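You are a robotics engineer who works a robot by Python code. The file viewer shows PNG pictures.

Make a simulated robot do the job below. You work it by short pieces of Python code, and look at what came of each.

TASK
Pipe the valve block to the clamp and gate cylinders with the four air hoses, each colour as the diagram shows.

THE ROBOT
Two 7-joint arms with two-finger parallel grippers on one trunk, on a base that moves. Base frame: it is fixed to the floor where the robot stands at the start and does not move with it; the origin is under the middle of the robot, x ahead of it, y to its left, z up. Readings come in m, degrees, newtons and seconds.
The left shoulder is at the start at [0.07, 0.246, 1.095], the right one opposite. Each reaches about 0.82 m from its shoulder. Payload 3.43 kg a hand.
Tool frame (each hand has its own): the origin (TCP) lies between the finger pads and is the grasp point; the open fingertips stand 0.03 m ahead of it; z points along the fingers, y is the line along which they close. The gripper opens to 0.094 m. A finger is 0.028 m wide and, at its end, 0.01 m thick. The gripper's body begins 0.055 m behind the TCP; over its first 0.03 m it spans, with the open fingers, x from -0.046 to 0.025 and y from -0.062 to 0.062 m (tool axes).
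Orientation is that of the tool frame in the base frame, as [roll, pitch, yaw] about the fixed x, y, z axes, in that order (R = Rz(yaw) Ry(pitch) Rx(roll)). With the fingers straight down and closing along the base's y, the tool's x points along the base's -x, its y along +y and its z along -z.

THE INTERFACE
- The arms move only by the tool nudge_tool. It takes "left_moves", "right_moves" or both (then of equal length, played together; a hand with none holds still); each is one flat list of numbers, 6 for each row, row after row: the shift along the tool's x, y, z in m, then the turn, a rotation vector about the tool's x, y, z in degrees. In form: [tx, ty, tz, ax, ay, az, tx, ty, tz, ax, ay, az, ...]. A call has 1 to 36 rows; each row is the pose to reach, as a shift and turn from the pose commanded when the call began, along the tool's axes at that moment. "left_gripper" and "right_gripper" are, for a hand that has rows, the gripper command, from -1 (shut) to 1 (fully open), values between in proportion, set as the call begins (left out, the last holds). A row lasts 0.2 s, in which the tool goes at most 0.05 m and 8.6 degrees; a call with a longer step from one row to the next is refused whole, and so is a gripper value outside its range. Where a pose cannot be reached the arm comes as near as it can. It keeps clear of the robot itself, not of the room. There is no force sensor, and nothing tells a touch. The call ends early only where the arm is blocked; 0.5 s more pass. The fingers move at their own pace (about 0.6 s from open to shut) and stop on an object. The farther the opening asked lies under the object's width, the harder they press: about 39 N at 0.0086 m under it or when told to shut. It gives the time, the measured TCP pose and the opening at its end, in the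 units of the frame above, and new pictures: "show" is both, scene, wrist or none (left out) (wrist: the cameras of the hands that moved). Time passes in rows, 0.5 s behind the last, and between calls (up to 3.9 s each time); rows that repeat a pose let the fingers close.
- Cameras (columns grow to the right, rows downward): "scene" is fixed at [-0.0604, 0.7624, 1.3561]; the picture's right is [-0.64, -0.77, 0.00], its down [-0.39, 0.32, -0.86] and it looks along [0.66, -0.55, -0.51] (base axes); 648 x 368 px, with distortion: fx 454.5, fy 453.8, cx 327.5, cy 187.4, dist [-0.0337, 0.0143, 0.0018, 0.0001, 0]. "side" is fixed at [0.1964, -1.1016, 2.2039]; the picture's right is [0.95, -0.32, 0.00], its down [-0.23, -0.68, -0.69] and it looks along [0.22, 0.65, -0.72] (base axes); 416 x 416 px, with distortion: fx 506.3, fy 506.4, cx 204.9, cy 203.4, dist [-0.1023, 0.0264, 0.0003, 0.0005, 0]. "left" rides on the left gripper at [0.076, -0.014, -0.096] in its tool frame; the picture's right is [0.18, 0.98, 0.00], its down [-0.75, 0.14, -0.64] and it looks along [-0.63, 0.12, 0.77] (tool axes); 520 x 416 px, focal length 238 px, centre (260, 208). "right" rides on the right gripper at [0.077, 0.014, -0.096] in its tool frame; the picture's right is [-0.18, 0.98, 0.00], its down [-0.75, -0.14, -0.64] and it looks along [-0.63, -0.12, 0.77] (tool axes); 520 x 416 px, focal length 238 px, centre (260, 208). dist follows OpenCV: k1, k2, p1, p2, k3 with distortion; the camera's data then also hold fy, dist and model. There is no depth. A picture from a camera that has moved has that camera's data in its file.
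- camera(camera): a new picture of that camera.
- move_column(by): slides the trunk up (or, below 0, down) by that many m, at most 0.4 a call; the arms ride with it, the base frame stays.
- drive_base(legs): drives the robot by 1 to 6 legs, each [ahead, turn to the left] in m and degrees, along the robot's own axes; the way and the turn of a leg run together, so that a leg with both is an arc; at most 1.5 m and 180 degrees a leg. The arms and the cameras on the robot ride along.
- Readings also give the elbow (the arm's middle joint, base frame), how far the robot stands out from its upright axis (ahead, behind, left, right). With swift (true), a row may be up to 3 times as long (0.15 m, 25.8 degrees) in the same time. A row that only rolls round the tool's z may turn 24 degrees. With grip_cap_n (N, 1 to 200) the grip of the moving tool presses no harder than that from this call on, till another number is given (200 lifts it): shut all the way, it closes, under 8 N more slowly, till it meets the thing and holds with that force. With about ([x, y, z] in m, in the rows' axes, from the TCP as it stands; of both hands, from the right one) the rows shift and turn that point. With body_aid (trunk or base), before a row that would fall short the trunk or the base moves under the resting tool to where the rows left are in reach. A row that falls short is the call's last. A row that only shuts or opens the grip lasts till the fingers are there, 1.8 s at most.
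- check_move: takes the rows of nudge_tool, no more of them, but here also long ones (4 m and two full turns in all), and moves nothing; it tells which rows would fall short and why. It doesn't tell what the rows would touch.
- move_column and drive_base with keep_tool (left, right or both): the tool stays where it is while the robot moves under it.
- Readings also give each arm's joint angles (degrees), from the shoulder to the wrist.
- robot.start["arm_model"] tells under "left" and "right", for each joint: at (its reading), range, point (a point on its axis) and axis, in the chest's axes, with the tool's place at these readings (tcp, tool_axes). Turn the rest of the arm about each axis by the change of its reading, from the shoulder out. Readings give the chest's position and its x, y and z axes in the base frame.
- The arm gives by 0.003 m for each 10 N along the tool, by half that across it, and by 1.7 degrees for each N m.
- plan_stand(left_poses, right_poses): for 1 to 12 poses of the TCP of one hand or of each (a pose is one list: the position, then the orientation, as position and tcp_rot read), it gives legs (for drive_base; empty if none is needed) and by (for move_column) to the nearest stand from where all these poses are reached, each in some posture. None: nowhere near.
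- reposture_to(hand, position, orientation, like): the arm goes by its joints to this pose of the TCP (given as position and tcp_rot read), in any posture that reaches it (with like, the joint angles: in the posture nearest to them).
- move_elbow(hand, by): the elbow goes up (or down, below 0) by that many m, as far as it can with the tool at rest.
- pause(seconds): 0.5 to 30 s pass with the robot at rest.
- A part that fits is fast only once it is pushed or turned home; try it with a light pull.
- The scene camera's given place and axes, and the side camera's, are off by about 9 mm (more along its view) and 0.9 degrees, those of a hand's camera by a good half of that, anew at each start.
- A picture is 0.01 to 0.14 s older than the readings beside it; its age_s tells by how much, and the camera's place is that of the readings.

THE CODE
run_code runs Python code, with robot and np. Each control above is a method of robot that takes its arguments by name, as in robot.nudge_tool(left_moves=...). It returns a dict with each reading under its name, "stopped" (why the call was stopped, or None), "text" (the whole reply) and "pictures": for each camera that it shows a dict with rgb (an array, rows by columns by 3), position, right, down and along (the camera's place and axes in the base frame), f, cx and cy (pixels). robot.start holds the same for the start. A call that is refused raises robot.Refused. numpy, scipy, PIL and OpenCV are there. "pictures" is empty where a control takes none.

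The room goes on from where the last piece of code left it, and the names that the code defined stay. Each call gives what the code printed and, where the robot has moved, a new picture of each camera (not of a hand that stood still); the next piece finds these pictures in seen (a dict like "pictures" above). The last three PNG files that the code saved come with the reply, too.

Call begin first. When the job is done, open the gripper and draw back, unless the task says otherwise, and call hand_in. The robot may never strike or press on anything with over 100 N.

Request:
begin()

```text
The code runs in /workdir/runs/start0.
t: 0.0
left_position: [0.498, 0.3423, 1.163]
left_tcp_rot: [180.0, 0.0, -180.0]
left_gripper_width: 0.0939
left_joint angles: [165.4, 2.1, -13.3, 82.6, 31.9, -99.4, 16.9]
left_elbow: [0.1695, 0.2651, 1.3691]
right_position: [0.355, -0.0536, 1.0824]
right_tcp_rot: [-180.0, 0.0, 179.9]
right_gripper_width: 0.0939
right_joint angles: [140.3, 30.9, 72.1, 115.1, 101.9, 100.1, -136.1]
right_elbow: [0.2434, -0.3738, 1.2943]
trunk travel left (down, up): [-0.675, 0.165]
robot x, y, heading: [-0.0037, -0.0003, -0.1]
stands out: [0.549, 0.272, 0.404, 0.439]
chest position: [0.0006, -0.0001, 1.0944]
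chest axes: [[1.0, 0.0, -0.0001], [0.0, 1.0, 0.0], [0.0001, 0.0, 1.0]]
at 0 s; pictures: scene, right, left, side
```

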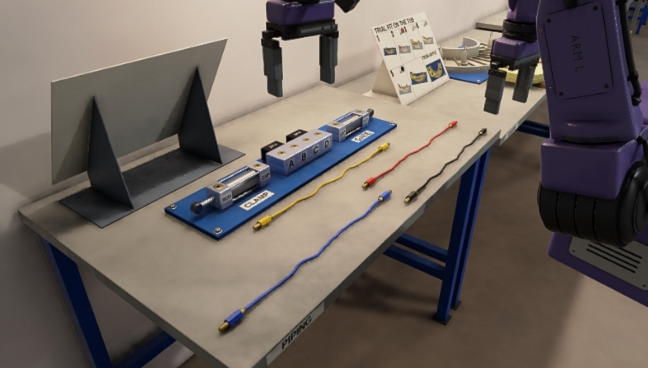

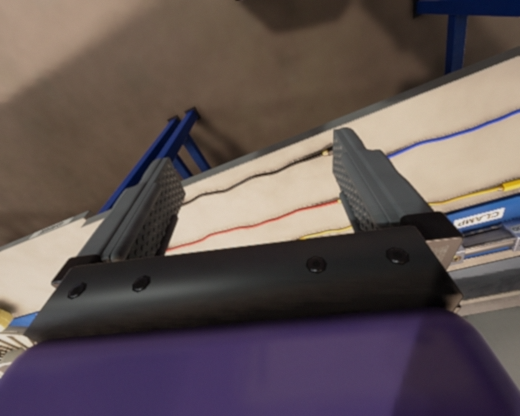

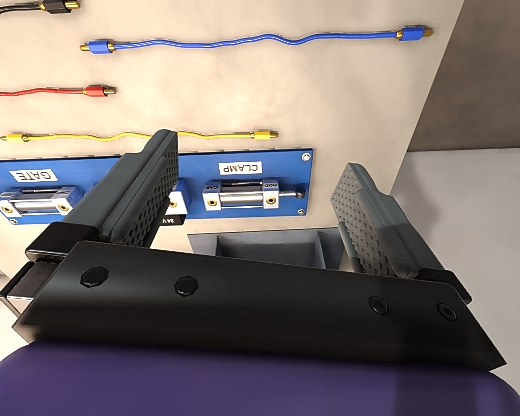

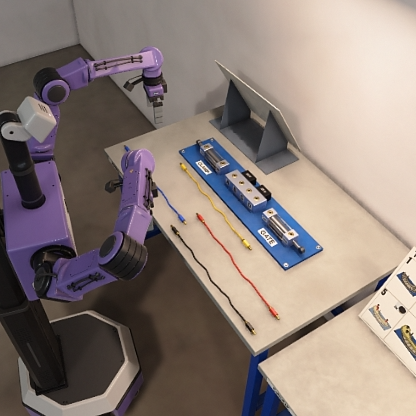

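```python
from PIL import Image
import cv2, json
print(robot.start.keys())
P=robot.start['pictures']
for k,v in P.items():
    print(k,{a:(b if a!='rgb' else b.shape) for a,b in v.items()})
print(robot.start['arm_model'])
def save(rgb,name,s=2,box=None):
    im=Image.fromarray(np.asarray(rgb).astype(np.uint8))
    if box is not None: im=im.crop(box)
    im=im.resize((int(im.width*s),int(im.height*s)),Image.LANCZOS); im.save(name)
save(P['scene']['rgb'],'scene.png',2.5)
save(P['side']['rgb'],'side.png',3)
save(P['left']['rgb'],'left.png',2.5)
```

```text
dict_keys(['stopped', 'text', 't', 'left_position', 'left_tcp_rot', 'left_gripper_width', 'left_joint angles', 'left_elbow', 'right_position', 'right_tcp_rot', 'right_gripper_width', 'right_joint angles', 'right_elbow', 'trunk travel left (down, up)', 'robot x, y, heading', 'stands out', 'chest position', 'chest axes', 'pictures', 'arm_model'])
scene {'position': array([-0.0604,  0.7624,  1.3561]), 'right': array([-0.6384, -0.7697,  0.    ]), 'down': array([-0.391 ,  0.3243, -0.8614]), 'along': array([ 0.663 , -0.5499, -0.508 ]), 'f': 454.5, 'cx': 327.5, 'cy': 187.4, 'fy': 453.8, 'dist': array([-0.0337,  0.0143,  0.0018,  0.0001,  0.    ]), 'model': 'radial', 'age_s': 0.032, 'rgb': (368, 648, 3)}
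right {'position': array([ 0.2779, -0.0399,  1.1787]), 'right': array([1.851e-01, 9.827e-01, 5.000e-04]), 'down': array([ 0.7537, -0.1424,  0.6416]), 'along': array([ 0.6306, -0.1184, -0.767 ]), 'f': 237.6, 'cx': 260.0, 'cy': 208.0, 'age_s': 0.037, 'rgb': (416, 520, 3)}
left {'position': array([0.4214, 0.3281, 1.2602]), 'right': array([-1.840e-01,  9.829e-01,  3.000e-04]), 'down': array([0.7517, 0.1405, 0.6443]), 'along': array([ 0.6333,  0.1189, -0.7648]), 'f': 237.6, 'cx': 260.0, 'cy': 208.0, 'age_s': 0.032, 'rgb': (416, 520, 3)}
side {'position': array([ 0.1964, -1.1016,  2.2039]), 'right': array([ 0.9461, -0.3239,  0.    ]), 'down': array([-0.2343, -0.6844, -0.6904]), 'along': array([ 0.2237,  0.6532, -0.7234]), 'f': 506.3, 'cx': 204.9, 'cy': 203.4, 'fy': 506.4, 'dist': array([-0.1023,  0.0264,  0.0003,  0.0005,  0.    ]), 'model': 'radial', 'age_s': 0.02, 'rgb': (416, 416, 3)}
{'left': {'at': [165.36, 2.08, -13.34, 82.61, 31.93, -99.4, 16.92], 'range': [[-66.0, 170.0], [-23.0, 147.0], [-147.0, 147.0], [2.0, 144.0], [-164.0, 164.0], [-164.0, 164.0], [-172.0, 172.0]], 'point': [[0.0699, 0.177, 0.0001], [0.0699, 0.2462, 0.0001], [0.0918, 0.2494, 0.0841], [0.1708, 0.2636, 0.2725], [0.2779, 0.2888, 0.2883], [0.4971, 0.3418, 0.2593], [0.4971, 0.3418, 0.2043]], 'axis': [[0.0, -1.0, 0.0], [-0.9675, 0.0, 0.2527], [-0.2525, -0.0363, -0.9669], [-0.2322, 0.9724, 0.0242], [-0.964, -0.2334, 0.1275], [-0.2521, -0.8284, 0.5002], [-0.0002, 0.0001, 1.0]], 'slides': [False, False, False, False, False, False, False], 'tcp': [0.4971, 0.3418, 0.0693], 'tool_axes': [[-1.0, 0.0, -0.0002], [0.0, 1.0, -0.0001], [0.0002, -0.0001, -1.0]]}, 'right': {'at': [140.31, 30.89, 72.12, 115.14, 101.85, 100.13, -136.15], 'range': [[-66.0, 170.0], [-23.0, 147.0], [-147.0, 147.0], [2.0, 144.0], [-164.0, 164.0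], [-164.0, 164.0], [-172.0, 172.0]], 'point': [[0.0699, -0.1771, 0.0001], [0.0699, -0.2463, 0.0001], [0.1175, -0.2909, 0.0574], [0.2448, -0.3708, 0.1966], [0.2946, -0.2718, 0.204], [0.3545, -0.054, 0.1773], [0.3546, -0.054, 0.1223]], 'axis': [[0.0, -1.0, 0.0], [0.7696, 0.0, -0.6386], [0.548, -0.5134, 0.6604], [-0.6317, 0.2634, 0.7291], [0.2635, 0.9575, -0.1176], [-0.5984, 0.6256, -0.5006], [0.0011, 0.0004, -1.0]], 'slides': [False, False, False, False, False, False, False], 'tcp': [0.3547, -0.0539, -0.0127], 'tool_axes': [[-1.0, 0.0015, -0.0011], [0.0015, 1.0, 0.0004], [0.0011, 0.0004, -1.0]]}}
at 0 s; pictures: scene.png, side.png, left.png
```

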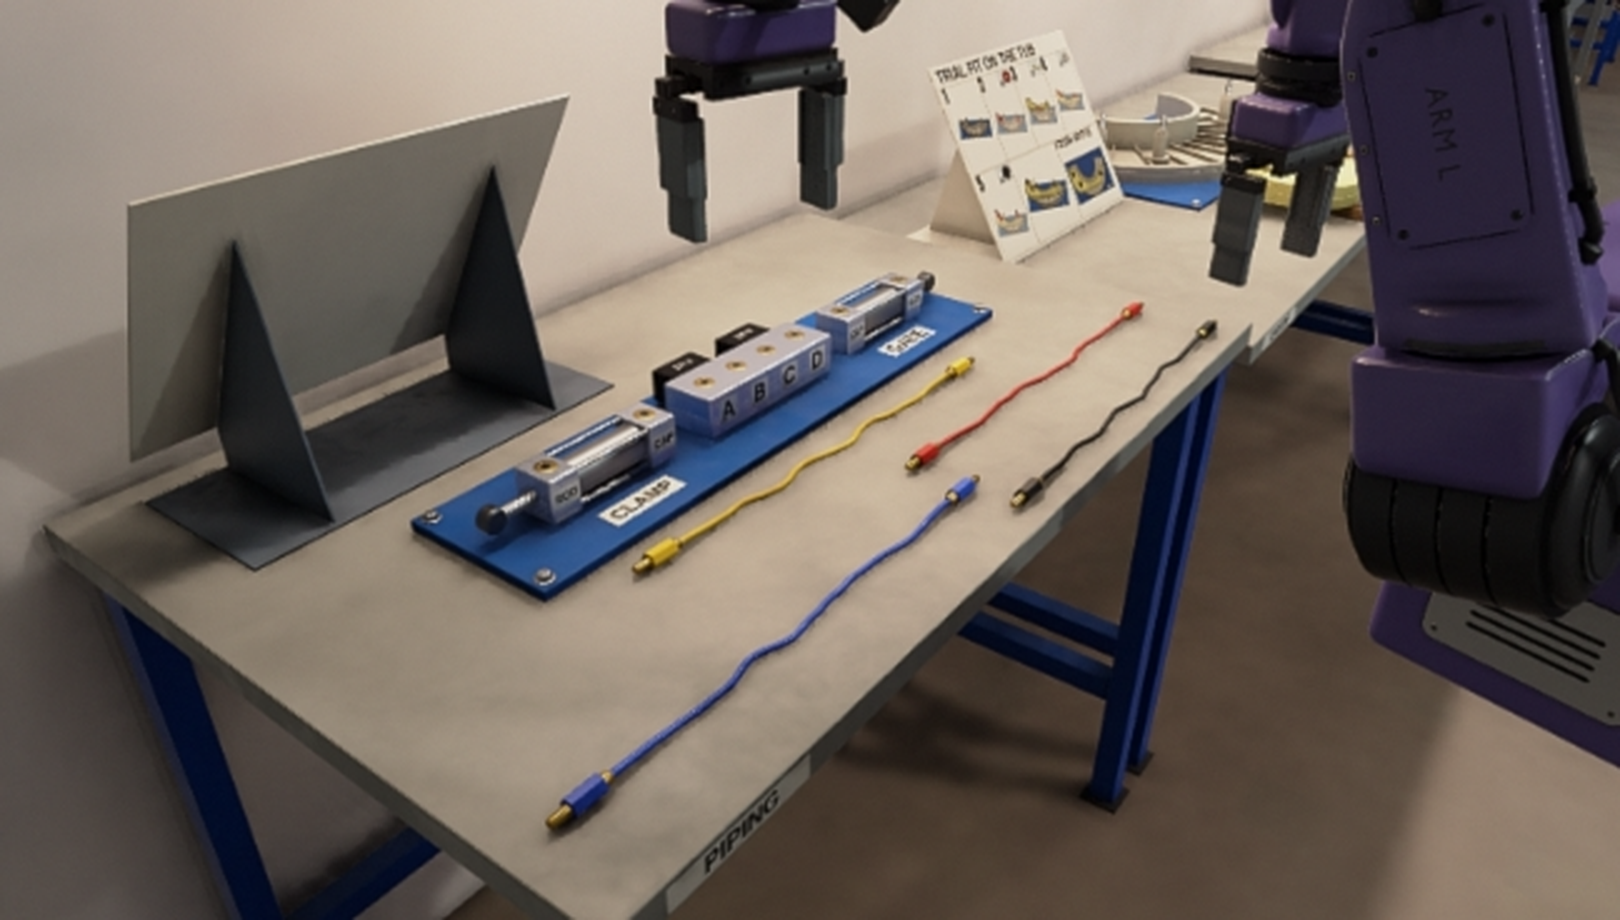

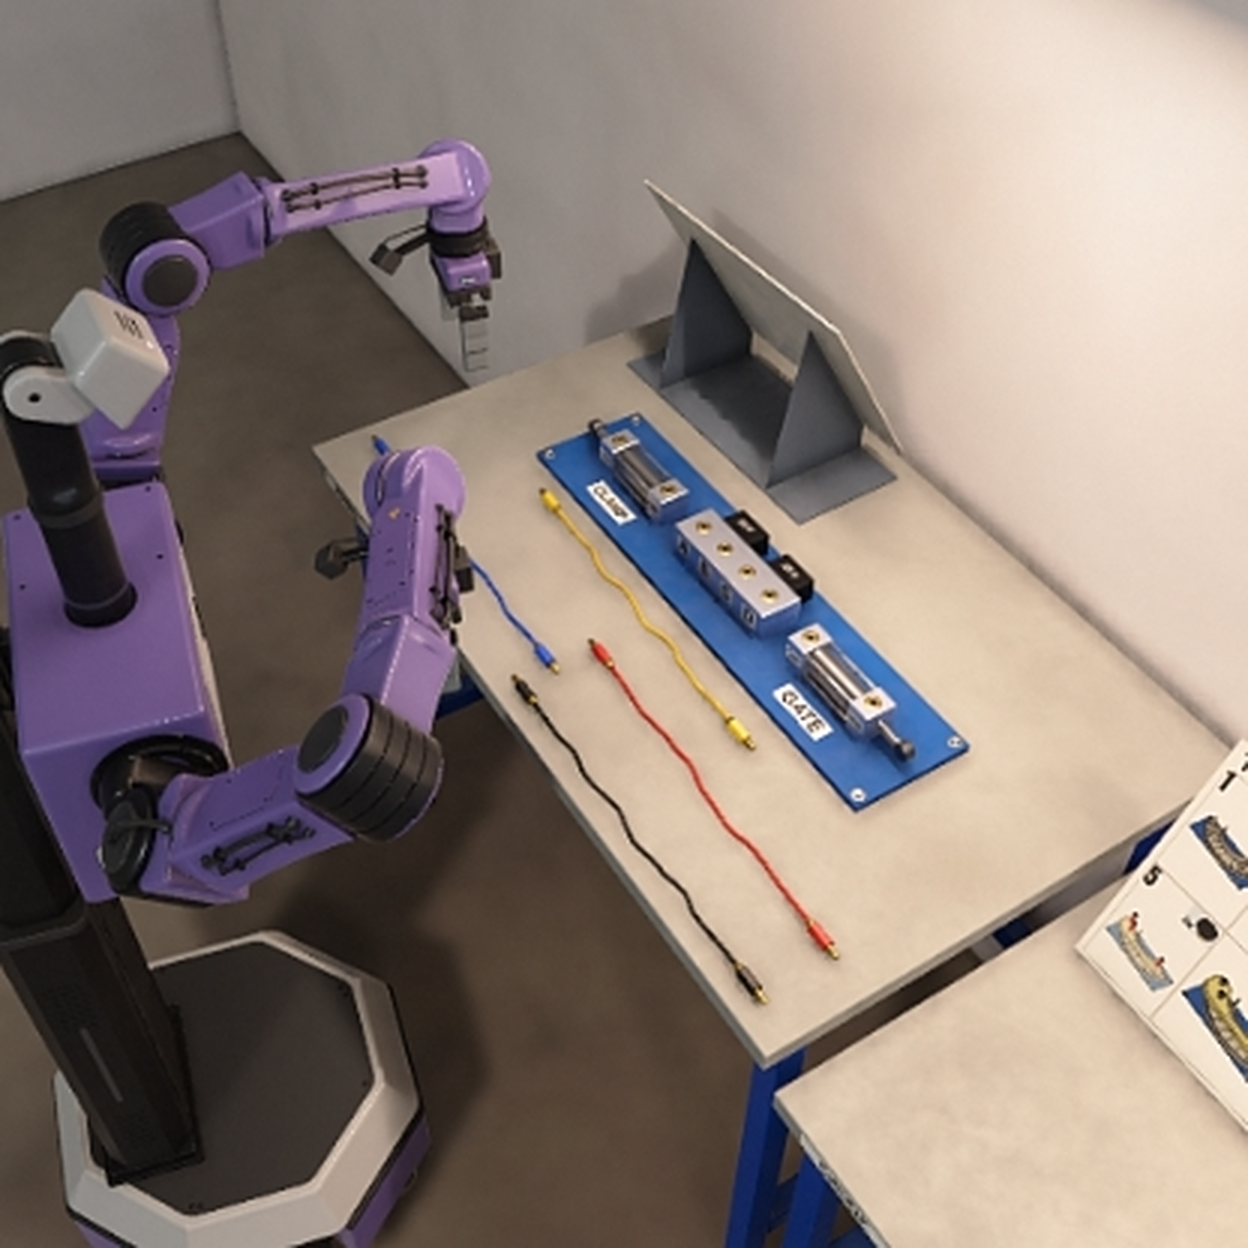

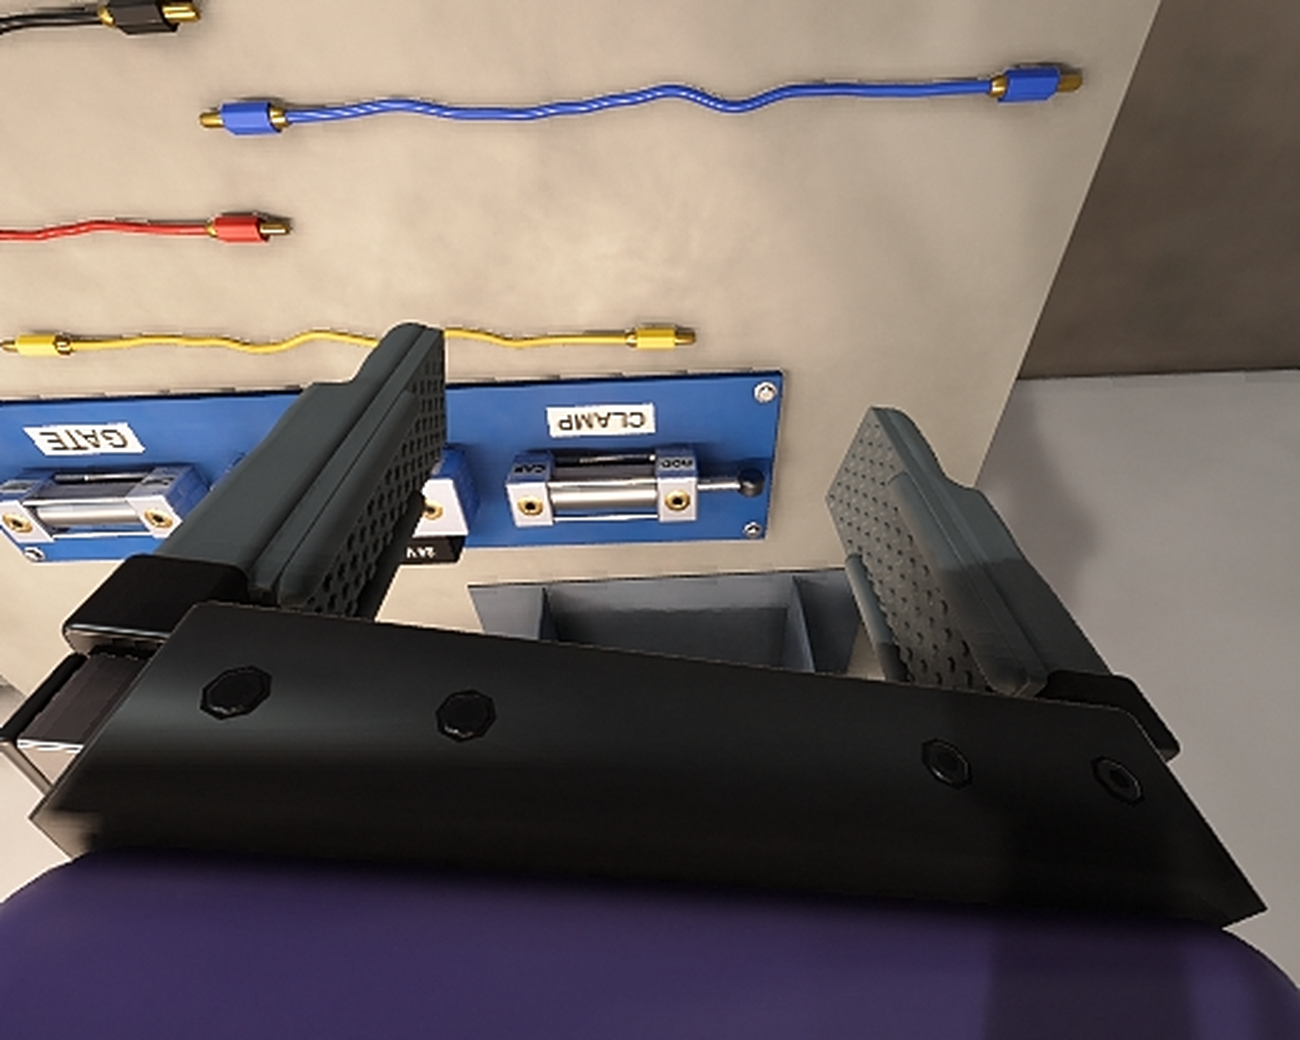

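```python
from scipy.spatial.transform import Rotation as Rot
def ray(c,u,v):
    fx=c['f']; fy=c.get('fy',fx)
    if 'dist' in c and c['dist'] is not None:
        K=np.array([[fx,0,c['cx']],[0,fy,c['cy']],[0,0,1.]])
        x,y=cv2.undistortPoints(np.array([[[u,v]]],float),K,np.array(c['dist'],float))[0,0]
    else:
        x=(u-c['cx'])/fx; y=(v-c['cy'])/fy
    d=np.array(c['right'])*x+np.array(c['down'])*y+np.array(c['along'])
    return np.array(c['position'],float), d/np.linalg.norm(d)
def proj(c,p):
    q=np.array(p,float)-np.array(c['position'])
    x=q@c['right']/(q@c['along']); y=q@c['down']/(q@c['along'])
    if 'dist' in c and c['dist'] is not None:
        k1,k2,p1,p2,k3=c['dist']; r2=x*x+y*y; s=1+k1*r2+k2*r2*r2+k3*r2**3
        x,y=x*s+2*p1*x*y+p2*(r2+2*x*x), y*s+p1*(r2+2*y*y)+2*p2*x*y
    return np.array([c['cx']+c['f']*x, c['cy']+c.get('fy',c['f'])*y])
def tri(obs):
    A=np.zeros((3,3)); b=np.zeros(3); rs=[]
    for c,u,v in obs:
        o,d=ray(c,u,v); M=np.eye(3)-np.outer(d,d); A+=M; b+=M@o; rs.append((o,M))
    p=np.linalg.solve(A,b)
    return p,[round(float(np.linalg.norm(M@(p-o))),4) for o,M in rs]
def onz(c,u,v,z):
    o,d=ray(c,u,v); return o+d*(z-o[2])/d[2]
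np.set_printoptions(precision=4,suppress=True)
S,D,L=P['scene'],P['side'],P['left']
def s(u,v): return (S,u/2.5,v/2.5)
def d(u,v): return (D,u/3,v/3)
def l(u,v): return (L,u/2.5,v/2.5)
pts={'plate NL':[s(545,598),d(538,455),l(783,371)],
'plate FL':[s(412,524),d(638,412),l(768,539)],
'plate NR':[s(991,314),d(860,808)],
'clampROD':[s(545,466),d(620,441),l(678,500)],
'clampCAP':[s(645,414),d(668,490),l(531,505)],
'A':[s(704,382),d(704,527),l(430,511)],
'B':[s(736,365),d(725,549)],
'C':[s(766,349),d(747,571)],
'D':[s(794,334),d(769,595)],
'gateCAP':[s(843,305),d(811,637),l(158,518)],
'gateROD':[s(899,279),d(873,702),l(17,521)],
'board TL':[s(129,205),d(645,181)],
'board TR':[s(569,95),d(835,328)],
'blue L tip':[s(549,824),d(374,437),l(1082,78)],
'blue R tip':[s(977,479),d(558,671),l(201,120)],
'yel L tip':[s(635,570),d(541,490),l(695,336)],
'yel R tip':[s(973,362),d(754,748),l(2,345)],
'red L tip':[s(907,467),d(590,640),l(290,227)],
'red R tip':[s(1143,305),d(837,957)],
'blk L tip':[s(1013,506),d(515,676),l(199,12)],
'blk R tip':[s(1216,323),d(766,1002)],
'standbase NL':[s(255,568),d(628,364)],
'standbase NR':[s(613,385),d(801,522),l(468,586)],
'table NR':[s(1250,325),d(765,1062)],
}
for k,o in pts.items(): print(k,*tri(o))
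```

```text
plate NL [0.6195 0.4728 0.8173] [0.004, 0.0029, 0.0048]
plate FL [0.7855 0.5133 0.8218] [0.0013, 0.0032, 0.0025]
plate NR [ 0.7937 -0.2241  0.8127] [0.0049, 0.0049]
clampROD [0.7231 0.4095 0.8664] [0.0049, 0.0033, 0.0015]
clampCAP [0.7499 0.291  0.8675] [0.0056, 0.0028, 0.004]
A [0.77   0.209  0.8682] [0.0072, 0.004, 0.0058]
B [0.7814 0.1671 0.8663] [0.0048, 0.0048]
C [0.7926 0.121  0.8665] [0.0046, 0.0046]
D [0.8034 0.0747 0.8659] [0.0055, 0.0055]
gateCAP [ 0.8188 -0.0149  0.8736] [0.0102, 0.0038, 0.0077]
gateROD [ 0.8457 -0.1299  0.8713] [0.0138, 0.0034, 0.012]
board TL [0.8376 0.6416 1.1157] [0.0023, 0.0023]
board TR [0.9383 0.2409 1.1175] [0.0009, 0.0009]
blue L tip [0.4071 0.581  0.825 ] [0.0038, 0.0057, 0.0068]
blue R tip [0.5258 0.0739 0.8214] [0.011, 0.001, 0.0108]
yel L tip [0.603  0.3983 0.8192] [0.0056, 0.0017, 0.0047]
yel R tip [ 0.7064 -0.1135  0.8214] [0.0138, 0.0012, 0.0132]
red L tip [0.5799 0.1119 0.8204] [0.0101, 0.002, 0.0087]
red R tip [ 0.6905 -0.3914  0.8131] [0.0066, 0.0066]
blk L tip [0.4732 0.0848 0.8207] [0.0099, 0.0023, 0.0102]
blk R tip [ 0.6006 -0.4154  0.8123] [0.007, 0.007]
standbase NL [0.8134 0.6348 0.8142] [0.0035, 0.0035]
standbase NR [0.9188 0.2276 0.8145] [0.0073, 0.0031, 0.0066]
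table NR [ 0.5813 -0.4696  0.7992] [0.0111, 0.0111]
at 0 s; pictures: none, as the robot has not moved
```

```python
th=np.radians(14.0); U=np.array([np.cos(th),np.sin(th),0]); W=np.array([-np.sin(th),np.cos(th),0]); Z=np.array([0,0,1.])
def B(p): p=np.array(p); return np.array([p@U,p@W,p[2]])
def unB(q): return q[0]*U+q[1]*W+q[2]*Z
for k,o in pts.items(): print(k,B(tri(o)[0]))
def onplane(c,u,v,n,val):
    o,dd=ray(c,u,v); return o+dd*(val-o@n)/(dd@n)
print('BL',B(onplane(*s(131,460),W,0.42)))
print('BR',B(onplane(*d(902,452),W,0.0066)))
for nm,o in {'table FL':s(46,528),'table far edge':s(600,308),'table FR':s(808,213),'side far':d(1245,750),'side far2':d(920,468),'side NL':d(313,447),'side NR':d(765,1062),'standFL':s(146,503),'standFR':d(895,478)}.items():
    print(nm,B(onz(*o,0.81)))
for nm,o in {'wallfloor':d(240,133),'wallfloor2':d(470,385),'wf3':l(1020,379),'wf4':l(1299,369), 'leg':s(1105,810),'leg2':s(1140,770)}.items():
    print(nm,B(onz(*o,0.0)))
```

```text
plate NL [0.7154 0.3089 0.8173]
plate FL [0.8864 0.308  0.8218]
plate NR [ 0.7159 -0.4094  0.8127]
clampROD [0.8006 0.2224 0.8664]
clampCAP [0.798  0.1009 0.8675]
A [0.7977 0.0165 0.8682]
B [ 0.7986 -0.0269  0.8663]
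C [ 0.7983 -0.0743  0.8665]
D [ 0.7976 -0.1219  0.8659]
gateCAP [ 0.7909 -0.2125  0.8736]
gateROD [ 0.7892 -0.3306  0.8713]
board TL [0.9679 0.4199 1.1157]
board TR [0.9687 0.0067 1.1175]
blue L tip [0.5356 0.4653 0.825 ]
blue R tip [ 0.528  -0.0555  0.8214]
yel L tip [0.6814 0.2406 0.8192]
yel R tip [ 0.6579 -0.281   0.8214]
red L tip [ 0.5898 -0.0317  0.8204]
red R tip [ 0.5753 -0.5468  0.8131]
blk L tip [ 0.4797 -0.0322  0.8207]
blk R tip [ 0.4823 -0.5483  0.8123]
standbase NL [0.9428 0.4191 0.8142]
standbase NR [ 0.9466 -0.0014  0.8145]
table NR [ 0.4504 -0.5962  0.7992]
BL [1.1301 0.42   0.8559]
BR [1.1213 0.0066 0.8498]
table FL [1.1623 0.4932 0.81  ]
table far edge [ 1.1288 -0.1484  0.81  ]
table FR [ 1.1466 -0.606   0.81  ]
side far [ 1.1497 -0.5974  0.81  ]
side far2 [ 1.1553 -0.0005  0.81  ]
side NL [0.4607 0.503  0.81  ]
side NR [ 0.4347 -0.6026  0.81  ]
standFL [1.1315 0.4196 0.81  ]
standFR [1.1118 0.0022 0.81  ]
wallfloor [1.1947 2.8721 0.    ]
wallfloor2 [1.1783 1.447  0.    ]
wf3 [1.1735 1.0333 0.    ]
wf4 [1.186  1.6614 0.    ]
leg [ 0.5067 -0.5173  0.    ]
leg2 [ 0.4962 -0.6302  0.    ]
at 0 s; pictures: none, as the robot has not moved
```

```python
Y=np.array([0,1.,0])
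for y in (-0.13,-0.16):
  for nm,o in {'top front R':d(215,708),'top back R':d(22,752),'bot back R':d(85,900),'bot front R':d(232,850)}.items():
    print(y,nm,onplane(*o,Y,y))
for y in (0.13,0.16):
  for nm,o in {'top front L':d(165,482),'top back L':d(5,515)}.items():
    print(y,nm,onplane(*o,Y,y))
for z in (0.2,0.3):
  for nm,o in {'base fr':d(415,1100),'base f':d(385,975),'base fl':d(270,932),'base r':d(320,1210),'col':d(195,1165)}.items():
    print(z,nm,onz(*o,z))
def Rm(rpy): return Rot.from_euler('xyz',rpy,degrees=True).as_matrix()
def rpy(R): return Rot.from_matrix(R).as_euler('xyz',degrees=True)
def frame(zax,xhint):
    z=np.array(zax,float); z/=np.linalg.norm(z); x=np.array(xhint,float); x-=z*(x@z); x/=np.linalg.norm(x); return np.column_stack([x,np.cross(z,x),z])
for tilt in (0,10,20):
    t=np.radians(tilt); R=frame(U*np.sin(t)-Z*np.cos(t),U)
    cam=unB([1.11,0.21,1.30]); p=cam-R@np.array([0.076,-0.014,-0.096])
    r=robot.plan_stand(left_poses=[list(p)+list(rpy(R))]); print(tilt,B(p),r['text'])
```

```text
-0.13 top front R [ 0.1371 -0.13    1.1296]
-0.13 top back R [-0.0395 -0.13    1.1346]
-0.13 bot back R [-0.044 -0.13   0.893]
-0.13 bot front R [ 0.1123 -0.13    0.9116]
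-0.16 top front R [ 0.1389 -0.16    1.1627]
-0.16 top back R [-0.0322 -0.16    1.1676]
-0.16 bot back R [-0.0365 -0.16    0.9335]
-0.16 bot front R [ 0.1149 -0.16    0.9515]
0.13 top front L [0.1365 0.13   1.1915]
0.13 top back L [-0.0232  0.13    1.1949]
0.16 top front L [0.1351 0.16   1.1669]
0.16 top back L [-0.0285  0.16    1.1703]
0.2 base fr [ 0.2413 -0.1026  0.2   ]
0.2 base f [0.2474 0.1066 0.2   ]
0.2 base fl [0.0967 0.2351 0.2   ]
0.2 base r [ 0.0805 -0.2175  0.2   ]
0.2 col [-0.071  -0.1019  0.2   ]
0.3 base fr [ 0.239  -0.1524  0.3   ]
0.3 base f [0.2449 0.0463 0.3   ]
0.3 base fl [0.1017 0.1684 0.3   ]
0.3 base r [ 0.0862 -0.2616  0.3   ]
0.3 col [-0.0576 -0.1518  0.3   ]
0 [1.034 0.196 1.204] legs: [[0.0, 9.5], [0.4562, 0.0], [0.0, -9.5]]
by: 0.1
10 [1.0518 0.196  1.1923] legs: [[0.45, 0.0]]
by: 0.1
20 [1.0714 0.196  1.1838] legs: [[0.0, 9.5], [0.4562, 0.0], [0.0, -9.5]]
by: 0.0
at 0 s; pictures: scene, side
```

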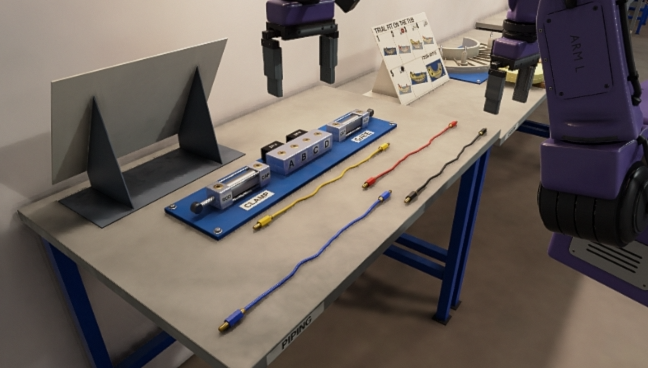

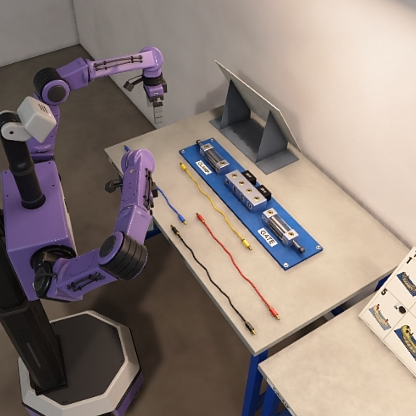

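```python
ST={'r':robot.start}
def upd(r):
    if 'left_position' in r: ST['r']=r
    if r.get('stopped'): print('STOPPED:',r['stopped'])
    return r
def pose(h):
    r=ST['r']; return np.array(r[h+'_position'],float),Rm(r[h+'_tcp_rot'])
def rows_for(h,wps,ds=0.035,da=7.0,n=None,start=None):
    p0,R0=start if start is not None else pose(h)
    rows=[]; pp,Rp=p0,R0
    for i,(p,R) in enumerate(wps):
        rv=Rot.from_matrix(Rp.T@R).as_rotvec()
        k=max(1,int(np.ceil(max(np.linalg.norm(p-pp)/ds,np.degrees(np.linalg.norm(rv))/da)-1e-9))) if n is None else n[i]
        for j in range(1,k+1):
            f=j/k; q=pp+(p-pp)*f; Q=Rp@Rot.from_rotvec(rv*f).as_matrix()
            rows.append(list(R0.T@(q-p0))+list(np.degrees(Rot.from_matrix(R0.T@Q).as_rotvec())))
        pp,Rp=p,R
    return rows
def flat(rows): return [float(x) for r in rows for x in r]
def stat():
    r=ST['r']
    for h in ('left','right'):
        p,R=pose(h); print(h,'B',B(p),'z',B(R[:,2]).round(3),'x',B(R[:,0]).round(3),'w',r[h+'_gripper_width'],'q',r[h+'_joint angles'],'elb',B(r[h+'_elbow']).round(3))
    b=r['robot x, y, heading']; print('t',r['t'],'base',B([b[0],b[1],0])[:2],b[2],'chest z',r['chest position'][2],r['trunk travel left (down, up)'])
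r=upd(robot.move_column(by=0.15)); stat()
r=upd(robot.drive_base(legs=[[0,14.1],[0.25,0]])); stat(); print(r['text'])
```

```text
left B [0.566  0.2112 1.3134] z [ 0.  0. -1.] x [-0.97   0.242  0.   ] w 0.0939 q [165.3, 2.2, -13.3, 82.3, 32.0, -99.8, 17.2] elb [0.231 0.214 1.516]
right B [ 0.3322 -0.138   1.2315] z [-0. -0. -1.] x [-0.97   0.244  0.   ] w 0.0939 q [140.3, 30.8, 72.3, 114.9, 101.8, 100.4, -136.4] elb [ 0.147 -0.419  1.44 ]
t 2.6 base [-0.0037  0.0006] -0.1 chest z 1.2426 [-0.825, 0.015]
left B [0.7434 0.3435 1.3128] z [ 0.002  0.    -1.   ] x [-1.    -0.002 -0.002] w 0.0939 q [165.4, 2.2, -13.3, 82.4, 32.0, -99.7, 17.1] elb [0.418 0.266 1.515]
right B [ 0.6016 -0.0525  1.2312] z [ 0.002  0.002 -1.   ] x [-1.     0.002 -0.002] w 0.0939 q [140.3, 30.9, 72.3, 115.0, 101.8, 100.4, -136.3] elb [ 0.491 -0.372  1.438]
t 6.2 base [ 0.2467 -0.0021] 14.2 chest z 1.2433 [-0.823, 0.017]
t: 6.2
left_position: [0.6382, 0.5131, 1.3128]
left_tcp_rot: [-180.0, 0.1, -165.9]
left_gripper_width: 0.0939
left_joint angles: [165.4, 2.2, -13.3, 82.4, 32.0, -99.7, 17.1]
left_elbow: [0.3414, 0.3588, 1.5152]
right_position: [0.5964, 0.0946, 1.2312]
right_tcp_rot: [179.9, 0.1, -166.1]
right_gripper_width: 0.0939
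right_joint angles: [140.3, 30.9, 72.3, 115.0, 101.8, 100.4, -136.3]
right_elbow: [0.5665, -0.2421, 1.4385]
trunk travel left (down, up): [-0.823, 0.017]
robot x, y, heading: [0.2399, 0.0576, 14.2]
stands out: [0.549, 0.272, 0.404, 0.439]
chest position: [0.24, 0.0602, 1.2433]
chest axes: [[0.9699, 0.2434, -0.0007], [-0.2434, 0.9699, -0.0001], [0.0007, 0.0002, 1.0]]
at 6 s; pictures: scene, right, left, side
```

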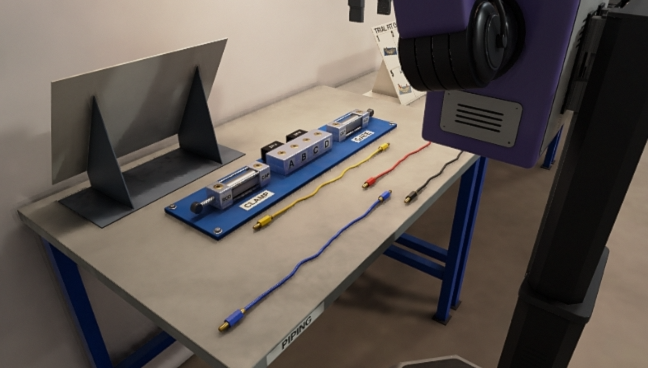

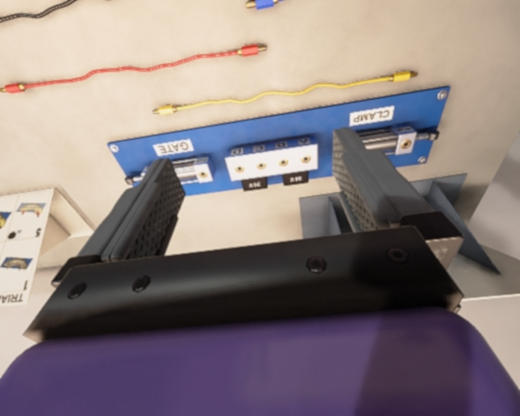

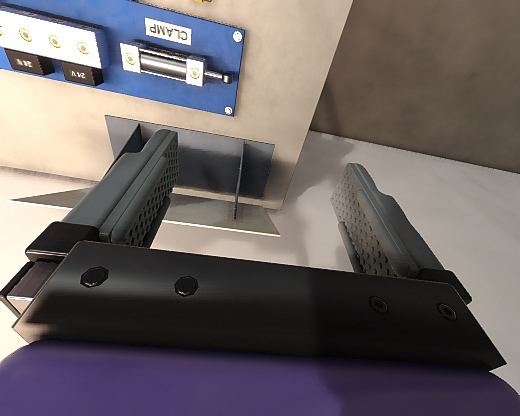

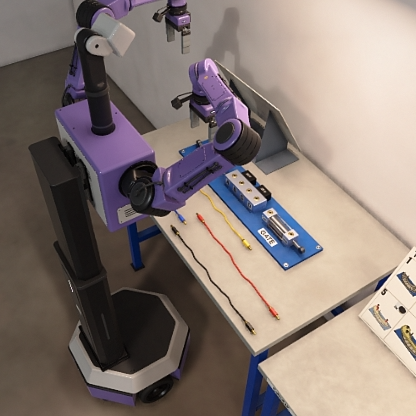

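```python
LOG=[]
def logp(pics,tag):
    for k,c in pics.items():
        e={'cam':k,'c':c,'tag':tag}
        if k in('left','right'): e['p'],e['R']=pose(k); e['w']=ST['r'][k+'_gripper_width']
        LOG.append(e)
    return len(LOG)-1
ST2=ST['r']; ST['r']=robot.start; logp(robot.start['pictures'],'start'); ST['r']=ST2
logp(seen,'drive1')
def Rax(ax,deg): return Rot.from_rotvec(np.array(ax,float)/np.linalg.norm(ax)*np.radians(deg)).as_matrix()
def go(h,wps,grip=None,ds=0.035,da=7.0,check=True,**kw):
    rows=rows_for(h,wps,ds,da)
    assert len(rows)<=36,len(rows)
    if check:
        c=robot.check_move(**{h+'_moves':flat(rows)})
        if check=='only' or 'short' in c['text']: print(c['text'])
        if check=='only': return c
    a={h+'_moves':flat(rows)}; a.update(kw)
    if grip is not None: a[h+'_gripper']=grip
    return upd(robot.nudge_tool(**a))
p,R=pose('left')
c=go('left',[(p,Rax(Z,-85)@R),(p,Rax(Z,-170)@R)],check='only'); print(c.keys())
```

```text
every row is in reach
dict_keys(['stopped', 'text', 'every row is in reach', 'pictures'])
at 6 s; pictures: scene, side
```

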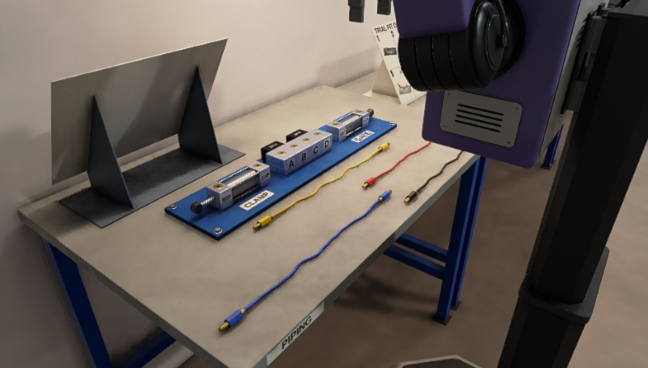

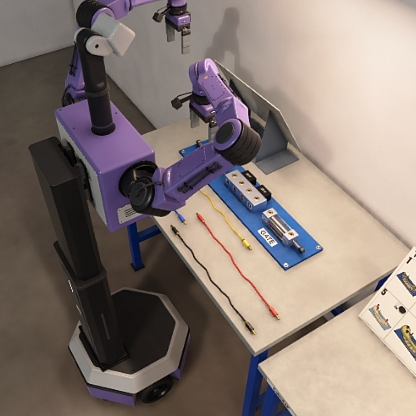

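```python
r=go('left',[(p,Rax(Z,-85)@R),(p,Rax(Z,-170)@R)],check=False); stat()
```

```text
left B [0.7435 0.3441 1.3136] z [-0.006  0.004 -1.   ] x [ 0.984  0.175 -0.005] w 0.0939 q [160.2, 38.5, 28.3, 82.1, -3.9, -116.6, -114.5] elb [0.418 0.415 1.457]
right B [ 0.601  -0.0526  1.2314] z [ 0.002  0.002 -1.   ] x [-1.     0.002 -0.002] w 0.0939 q [140.3, 30.9, 72.3, 115.0, 101.8, 100.4, -136.3] elb [ 0.495 -0.37   1.444]
t 12.0 base [ 0.2467 -0.0021] 14.2 chest z 1.244 [-0.823, 0.017]
at 12 s; pictures: scene, left, side
```

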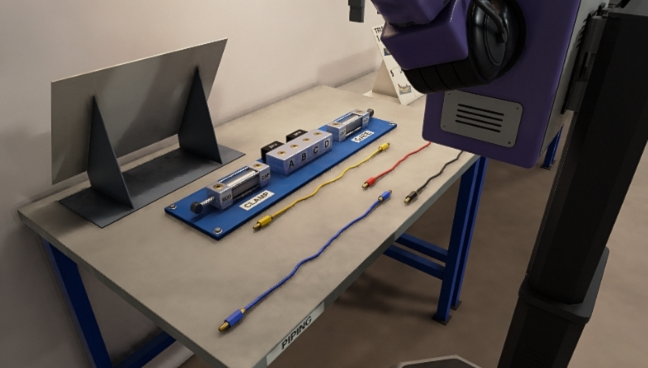

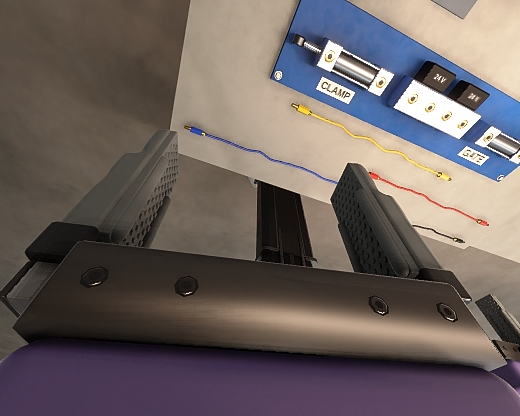

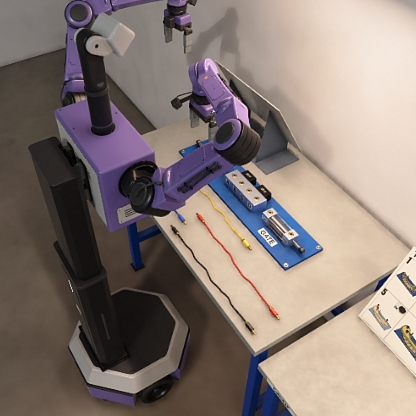

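```python
logp({'left':seen['left']},'back')
r=upd(robot.drive_base(legs=[[0.17,0]])); stat()
t=np.radians(8); R=Rax(Z,-10)@frame(U*np.sin(t)-Z*np.cos(t),U)
cam=unB([1.06,0.21,1.38]); p=cam-R@np.array([0.076,-0.014,-0.096]); print(B(p))
r=go('left',[(p,R)],ds=0.025); stat()
```

```text
left B [0.9143 0.3429 1.3143] z [-0.008 -0.003 -1.   ] x [ 0.984  0.179 -0.009] w 0.0939 q [160.2, 38.7, 28.3, 82.2, -3.8, -116.5, -114.6] elb [0.588 0.414 1.457]
right B [ 0.7729 -0.0522  1.2318] z [ 0.     0.002 -1.   ] x [-1.     0.002  0.   ] w 0.0939 q [140.3, 30.9, 72.2, 115.0, 101.8, 100.4, -136.3] elb [ 0.661 -0.371  1.442]
t 14.0 base [ 0.4155 -0.001 ] 14.1 chest z 1.2429 [-0.823, 0.017]
[0.9966 0.207  1.2744]
left B [0.9934 0.208  1.2736] z [ 0.14 -0.02 -0.99] x [ 0.974 -0.177  0.141] w 0.0939 q [143.0, 25.9, 42.9, 75.4, -14.7, -97.9, -131.4] elb [0.665 0.357 1.447]
right B [ 0.7709 -0.0518  1.2315] z [ 0.003  0.002 -1.   ] x [-1.     0.002 -0.003] w 0.0939 q [140.3, 30.9, 72.3, 115.0, 101.8, 100.4, -136.3] elb [ 0.661 -0.371  1.442]
t 16.0 base [ 0.4154 -0.0011] 14.1 chest z 1.2419 [-0.823, 0.017]
at 16 s; pictures: scene, right, left, side
```

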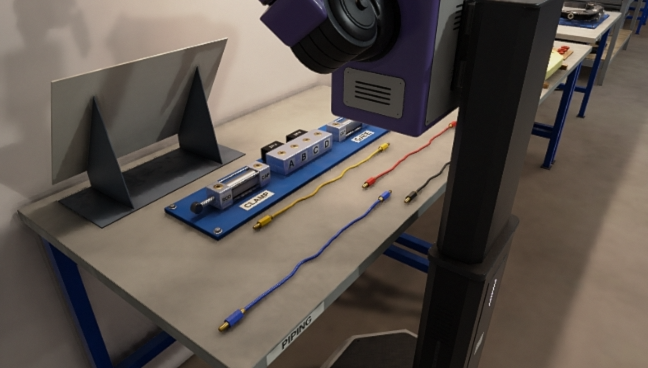

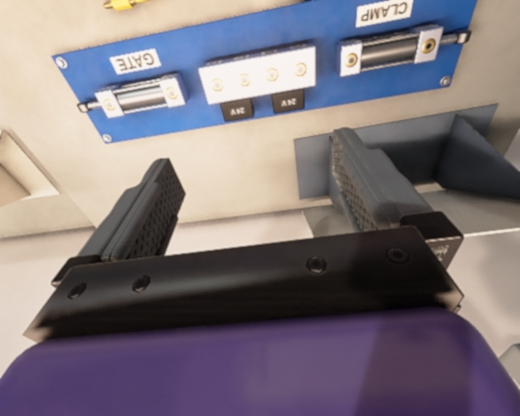

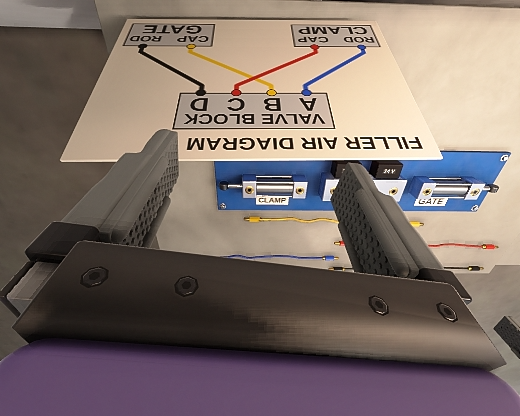

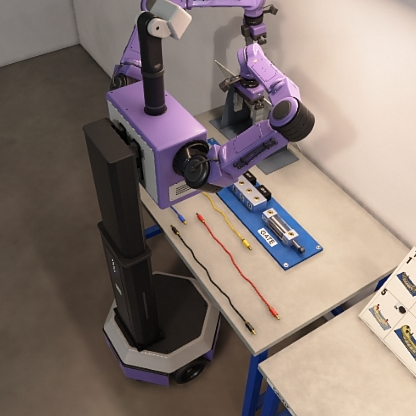

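```python
logp({'left':seen['left'],'right':seen['right']},'diagram')
im=np.asarray(seen['left']['rgb']).astype(np.uint8)
src=np.float32([[442,159],[60,161],[125,19],[386,23]]); dst=np.float32([[0,0],[1230,0],[1230,930],[0,930]])
Image.fromarray(cv2.warpPerspective(im,cv2.getPerspectiveTransform(src,dst),(1230,930),flags=cv2.INTER_CUBIC)).save('diagram.png')
```

```text
at 16 s; pictures: diagram.png
```

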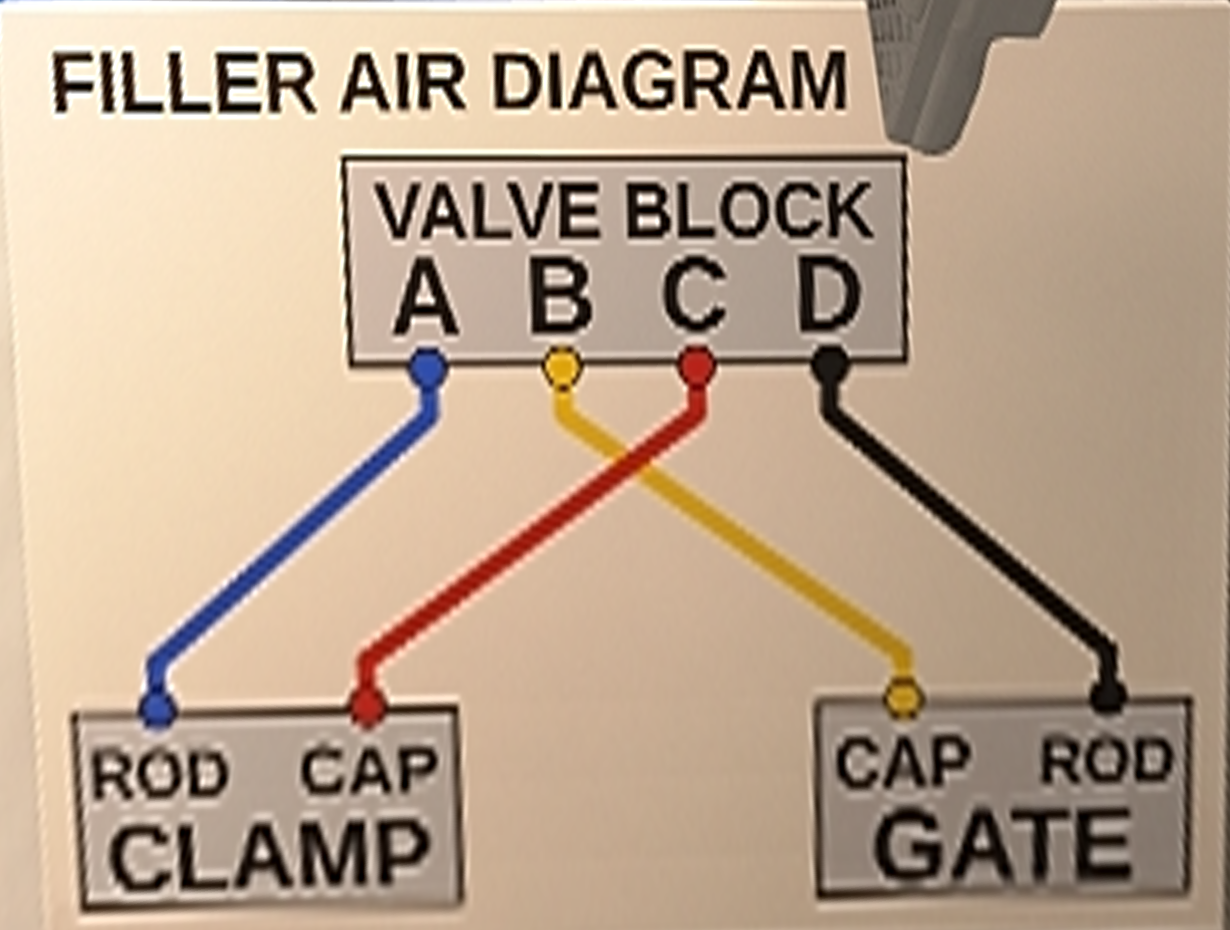

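```python
R0=frame(-Z,-U)
r=go('left',[(unB([0.90,0.28,1.31]),Rax(Z,-170)@R0)]); 
r=upd(robot.drive_base(legs=[[-0.22,0]])); stat()
p,R=pose('left'); p=unB([0.66,0.24,1.25])
r=go('left',[(p,Rax(Z,-85)@R0),(p,R0)]); stat()
```

```text
left B [0.6706 0.2761 1.3115] z [ 0.007 -0.001 -1.   ] x [0.985 0.172 0.007] w 0.0939 q [161.7, 34.2, 30.6, 88.9, -2.5, -110.6, -109.9] elb [0.363 0.396 1.47 ]
right B [ 0.5411 -0.053   1.2348] z [ 0.007  0.    -1.   ] x [-1.    -0.    -0.007] w 0.0939 q [140.4, 30.9, 72.3, 115.0, 101.8, 100.4, -136.3] elb [ 0.436 -0.371  1.437]
t 18.9 base [ 0.1891 -0.0015] 14.1 chest z 1.243 [-0.823, 0.017]
left B [0.6659 0.2417 1.2471] z [-0.002  0.002 -1.   ] x [-1.    -0.     0.002] w 0.0939 q [169.7, 5.0, 4.5, 99.8, 17.9, -83.5, 29.8] elb [0.343 0.273 1.524]
right B [ 0.5475 -0.0531  1.2306] z [ 0.003 -0.002 -1.   ] x [-1.     0.002 -0.003] w 0.0939 q [140.3, 30.9, 72.2, 115.0, 101.8, 100.4, -136.3] elb [ 0.436 -0.371  1.437]
t 24.7 base [ 0.1888 -0.0014] 14.1 chest z 1.2448 [-0.823, 0.017]
at 25 s; pictures: scene, right, left, side
```

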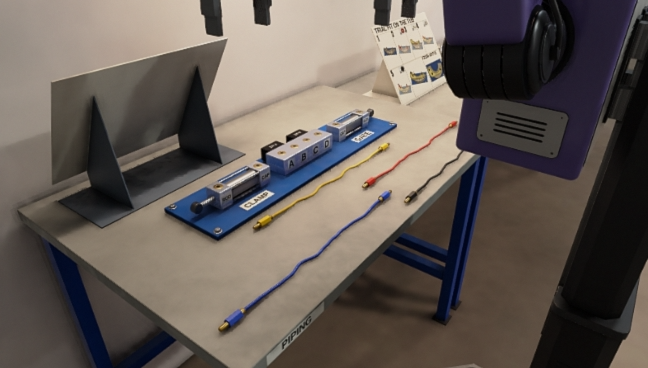

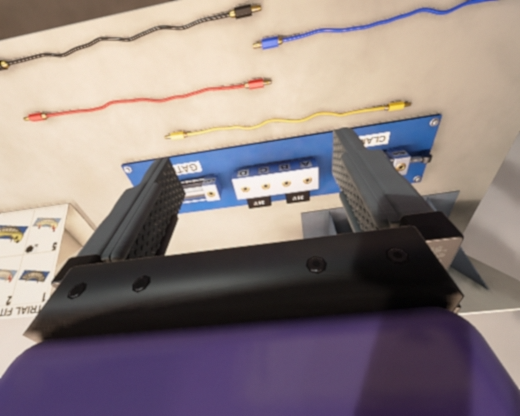

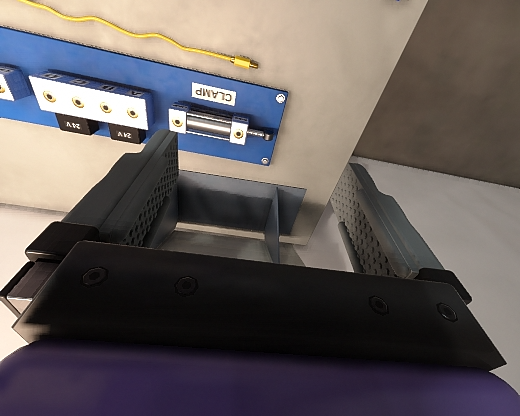

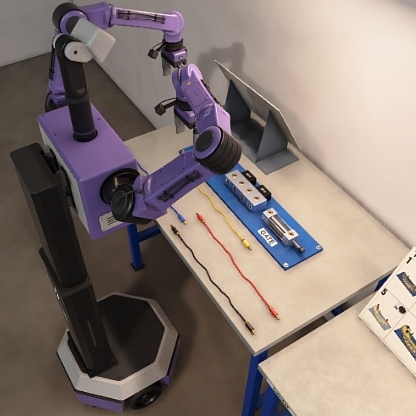

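```python
from scipy.optimize import least_squares
AM=robot.start['arm_model']
def fk(h,q,allp=False):
    m=AM[h]; R=np.eye(3); t=np.zeros(3); ps=[]
    for i in range(7):
        a=np.array(m['axis'][i]); a=a/np.linalg.norm(a); c=np.array(m['point'][i])
        ps.append(R@c+t)
        Ri=Rot.from_rotvec(a*np.radians(q[i]-m['at'][i])).as_matrix()
        t=R@(c-Ri@c)+t; R=R@Ri
    p=R@np.array(m['tcp'])+t; Rt=R@np.array(m['tool_axes']).T
    return (p,Rt,ps) if allp else (p,Rt)
def chest():
    r=ST['r']; return np.array(r['chest position']),np.array(r['chest axes']).T
for h in('left','right'):
    c,C=chest(); p,R=fk(h,ST['r'][h+'_joint angles']); print(c+C@p-pose(h)[0],np.degrees(Rot.from_matrix((C@R).T@pose(h)[1]).as_rotvec()))
def ik(h,p,R,q0,ch=None,wq=0.0005):
    c,C=ch if ch is not None else chest()
    pl=C.T@(p-c); Rl=C.T@R; rg=np.array(AM[h]['range']); mid=rg.mean(1); hw=(rg[:,1]-rg[:,0])/2
    def f(q):
        a,b=fk(h,q); return np.r_[(a-pl)*10,Rot.from_matrix(b.T@Rl).as_rotvec()*2,0.01*((q-mid)/hw)**3,wq*0.02*(q-q0)]
    s_=least_squares(f,np.clip(q0,rg[:,0]+.1,rg[:,1]-.1),bounds=(rg[:,0],rg[:,1]),max_nfev=60)
    e=f(s_.x); return s_.x,np.linalg.norm(e[:6]),np.min(np.minimum(s_.x-rg[:,0],rg[:,1]-s_.x))
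def Rgrasp(a,down,th):
    # a: stem direction, down: approach side (perpendicular to a); camera on the hose side
    t=np.radians(th); a=np.array(a,float); a/=np.linalg.norm(a); dn=np.array(down,float); dn=dn-a*(dn@a); dn/=np.linalg.norm(dn)
    return frame(dn*np.cos(t)+a*np.sin(t),-a)
TH=30
RpL=Rgrasp(W,-Z,TH); RpR=Rgrasp(-W,-Z,TH); Rins=Rgrasp(-Z,U,TH)
H={'blue':((0.535,0.43),(0.53,-0.02),0.222,0.017),'yellow':((0.68,0.205),(0.66,-0.245),-0.028,-0.21),'red':((0.59,-0.065),(0.575,-0.51),0.101,-0.074),'black':((0.48,-0.065),(0.48,-0.51),-0.12,-0.33)}
rng=np.random.default_rng(0)
def allsol(h,p,R,ch,n=10):
    rg=np.array(AM[h]['range']); out=[]
    for i in range(n):
        q,e,m=ik(h,p,R,rng.uniform(rg[:,0],rg[:,1]),ch,wq=0)
        if e<0.005 and not any(np.abs(q-o[0]).max()<10 for o in out): out.append((q,m))
    return out
ch=(unB([0.10,-0.02,1.15]),np.column_stack([U,W,Z]))
k='yellow'
for h,i,Rp in(('left',0,RpL),('right',1,RpR)):
    p=unB([*H[k][i],0.84])
    print(h,'pick'); [print('  ',q.round(0),round(m)) for q,m in allsol(h,p,Rp,ch)]
    p=unB([0.78,H[k][2+i],0.90])
    print(h,'ins'); [print('  ',q.round(0),round(m)) for q,m in allsol(h,p,Rins,ch)]
```

```text
[-0.0001  0.0004  0.0019] [-0.0169  0.0574  0.0919]
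[-0.0011  0.      0.0024] [ 0.0825 -0.1939 -0.0511]
left pick
   [  63.   24.  108.   71.  -10.  138. -102.] 26
   [ 99.  17.  48.  71.  64.  95. -67.] 40
   [ 84.  25.  75.  71.  32. 115. -79.] 48
left ins
   [81. 10. 75. 74.  2. 71. 75.] 33
   [ 68.  11.  94.  74. -11.  75.  61.] 34
   [102.  -2.  44.  74.  25.  58. 101.] 21
right pick
   [ 84.  28.  75.  78.  31. 117. -76.] 47
   [115.  -3.  16.  78. -34. -68. 156.] 16
   [ 91.  25.  64.  78.  43. 108. -70.] 48
   [111.   5.  26.  78. -45. -77. 164.] 8
   [111.   6.  27.  78.  91.  77. -59.] 29
right ins
   [  90.   40.   64.   93. -148.  -54.  -68.] 16
   [92. 40. 63. 93.  3. 54. 85.] 51
   [79. 43. 79. 93.  1. 57. 73.] 51
   [ 108.   28.   39.   93. -148.  -48.  -47.] 16
at 25 s; pictures: none, as the robot has not moved
```

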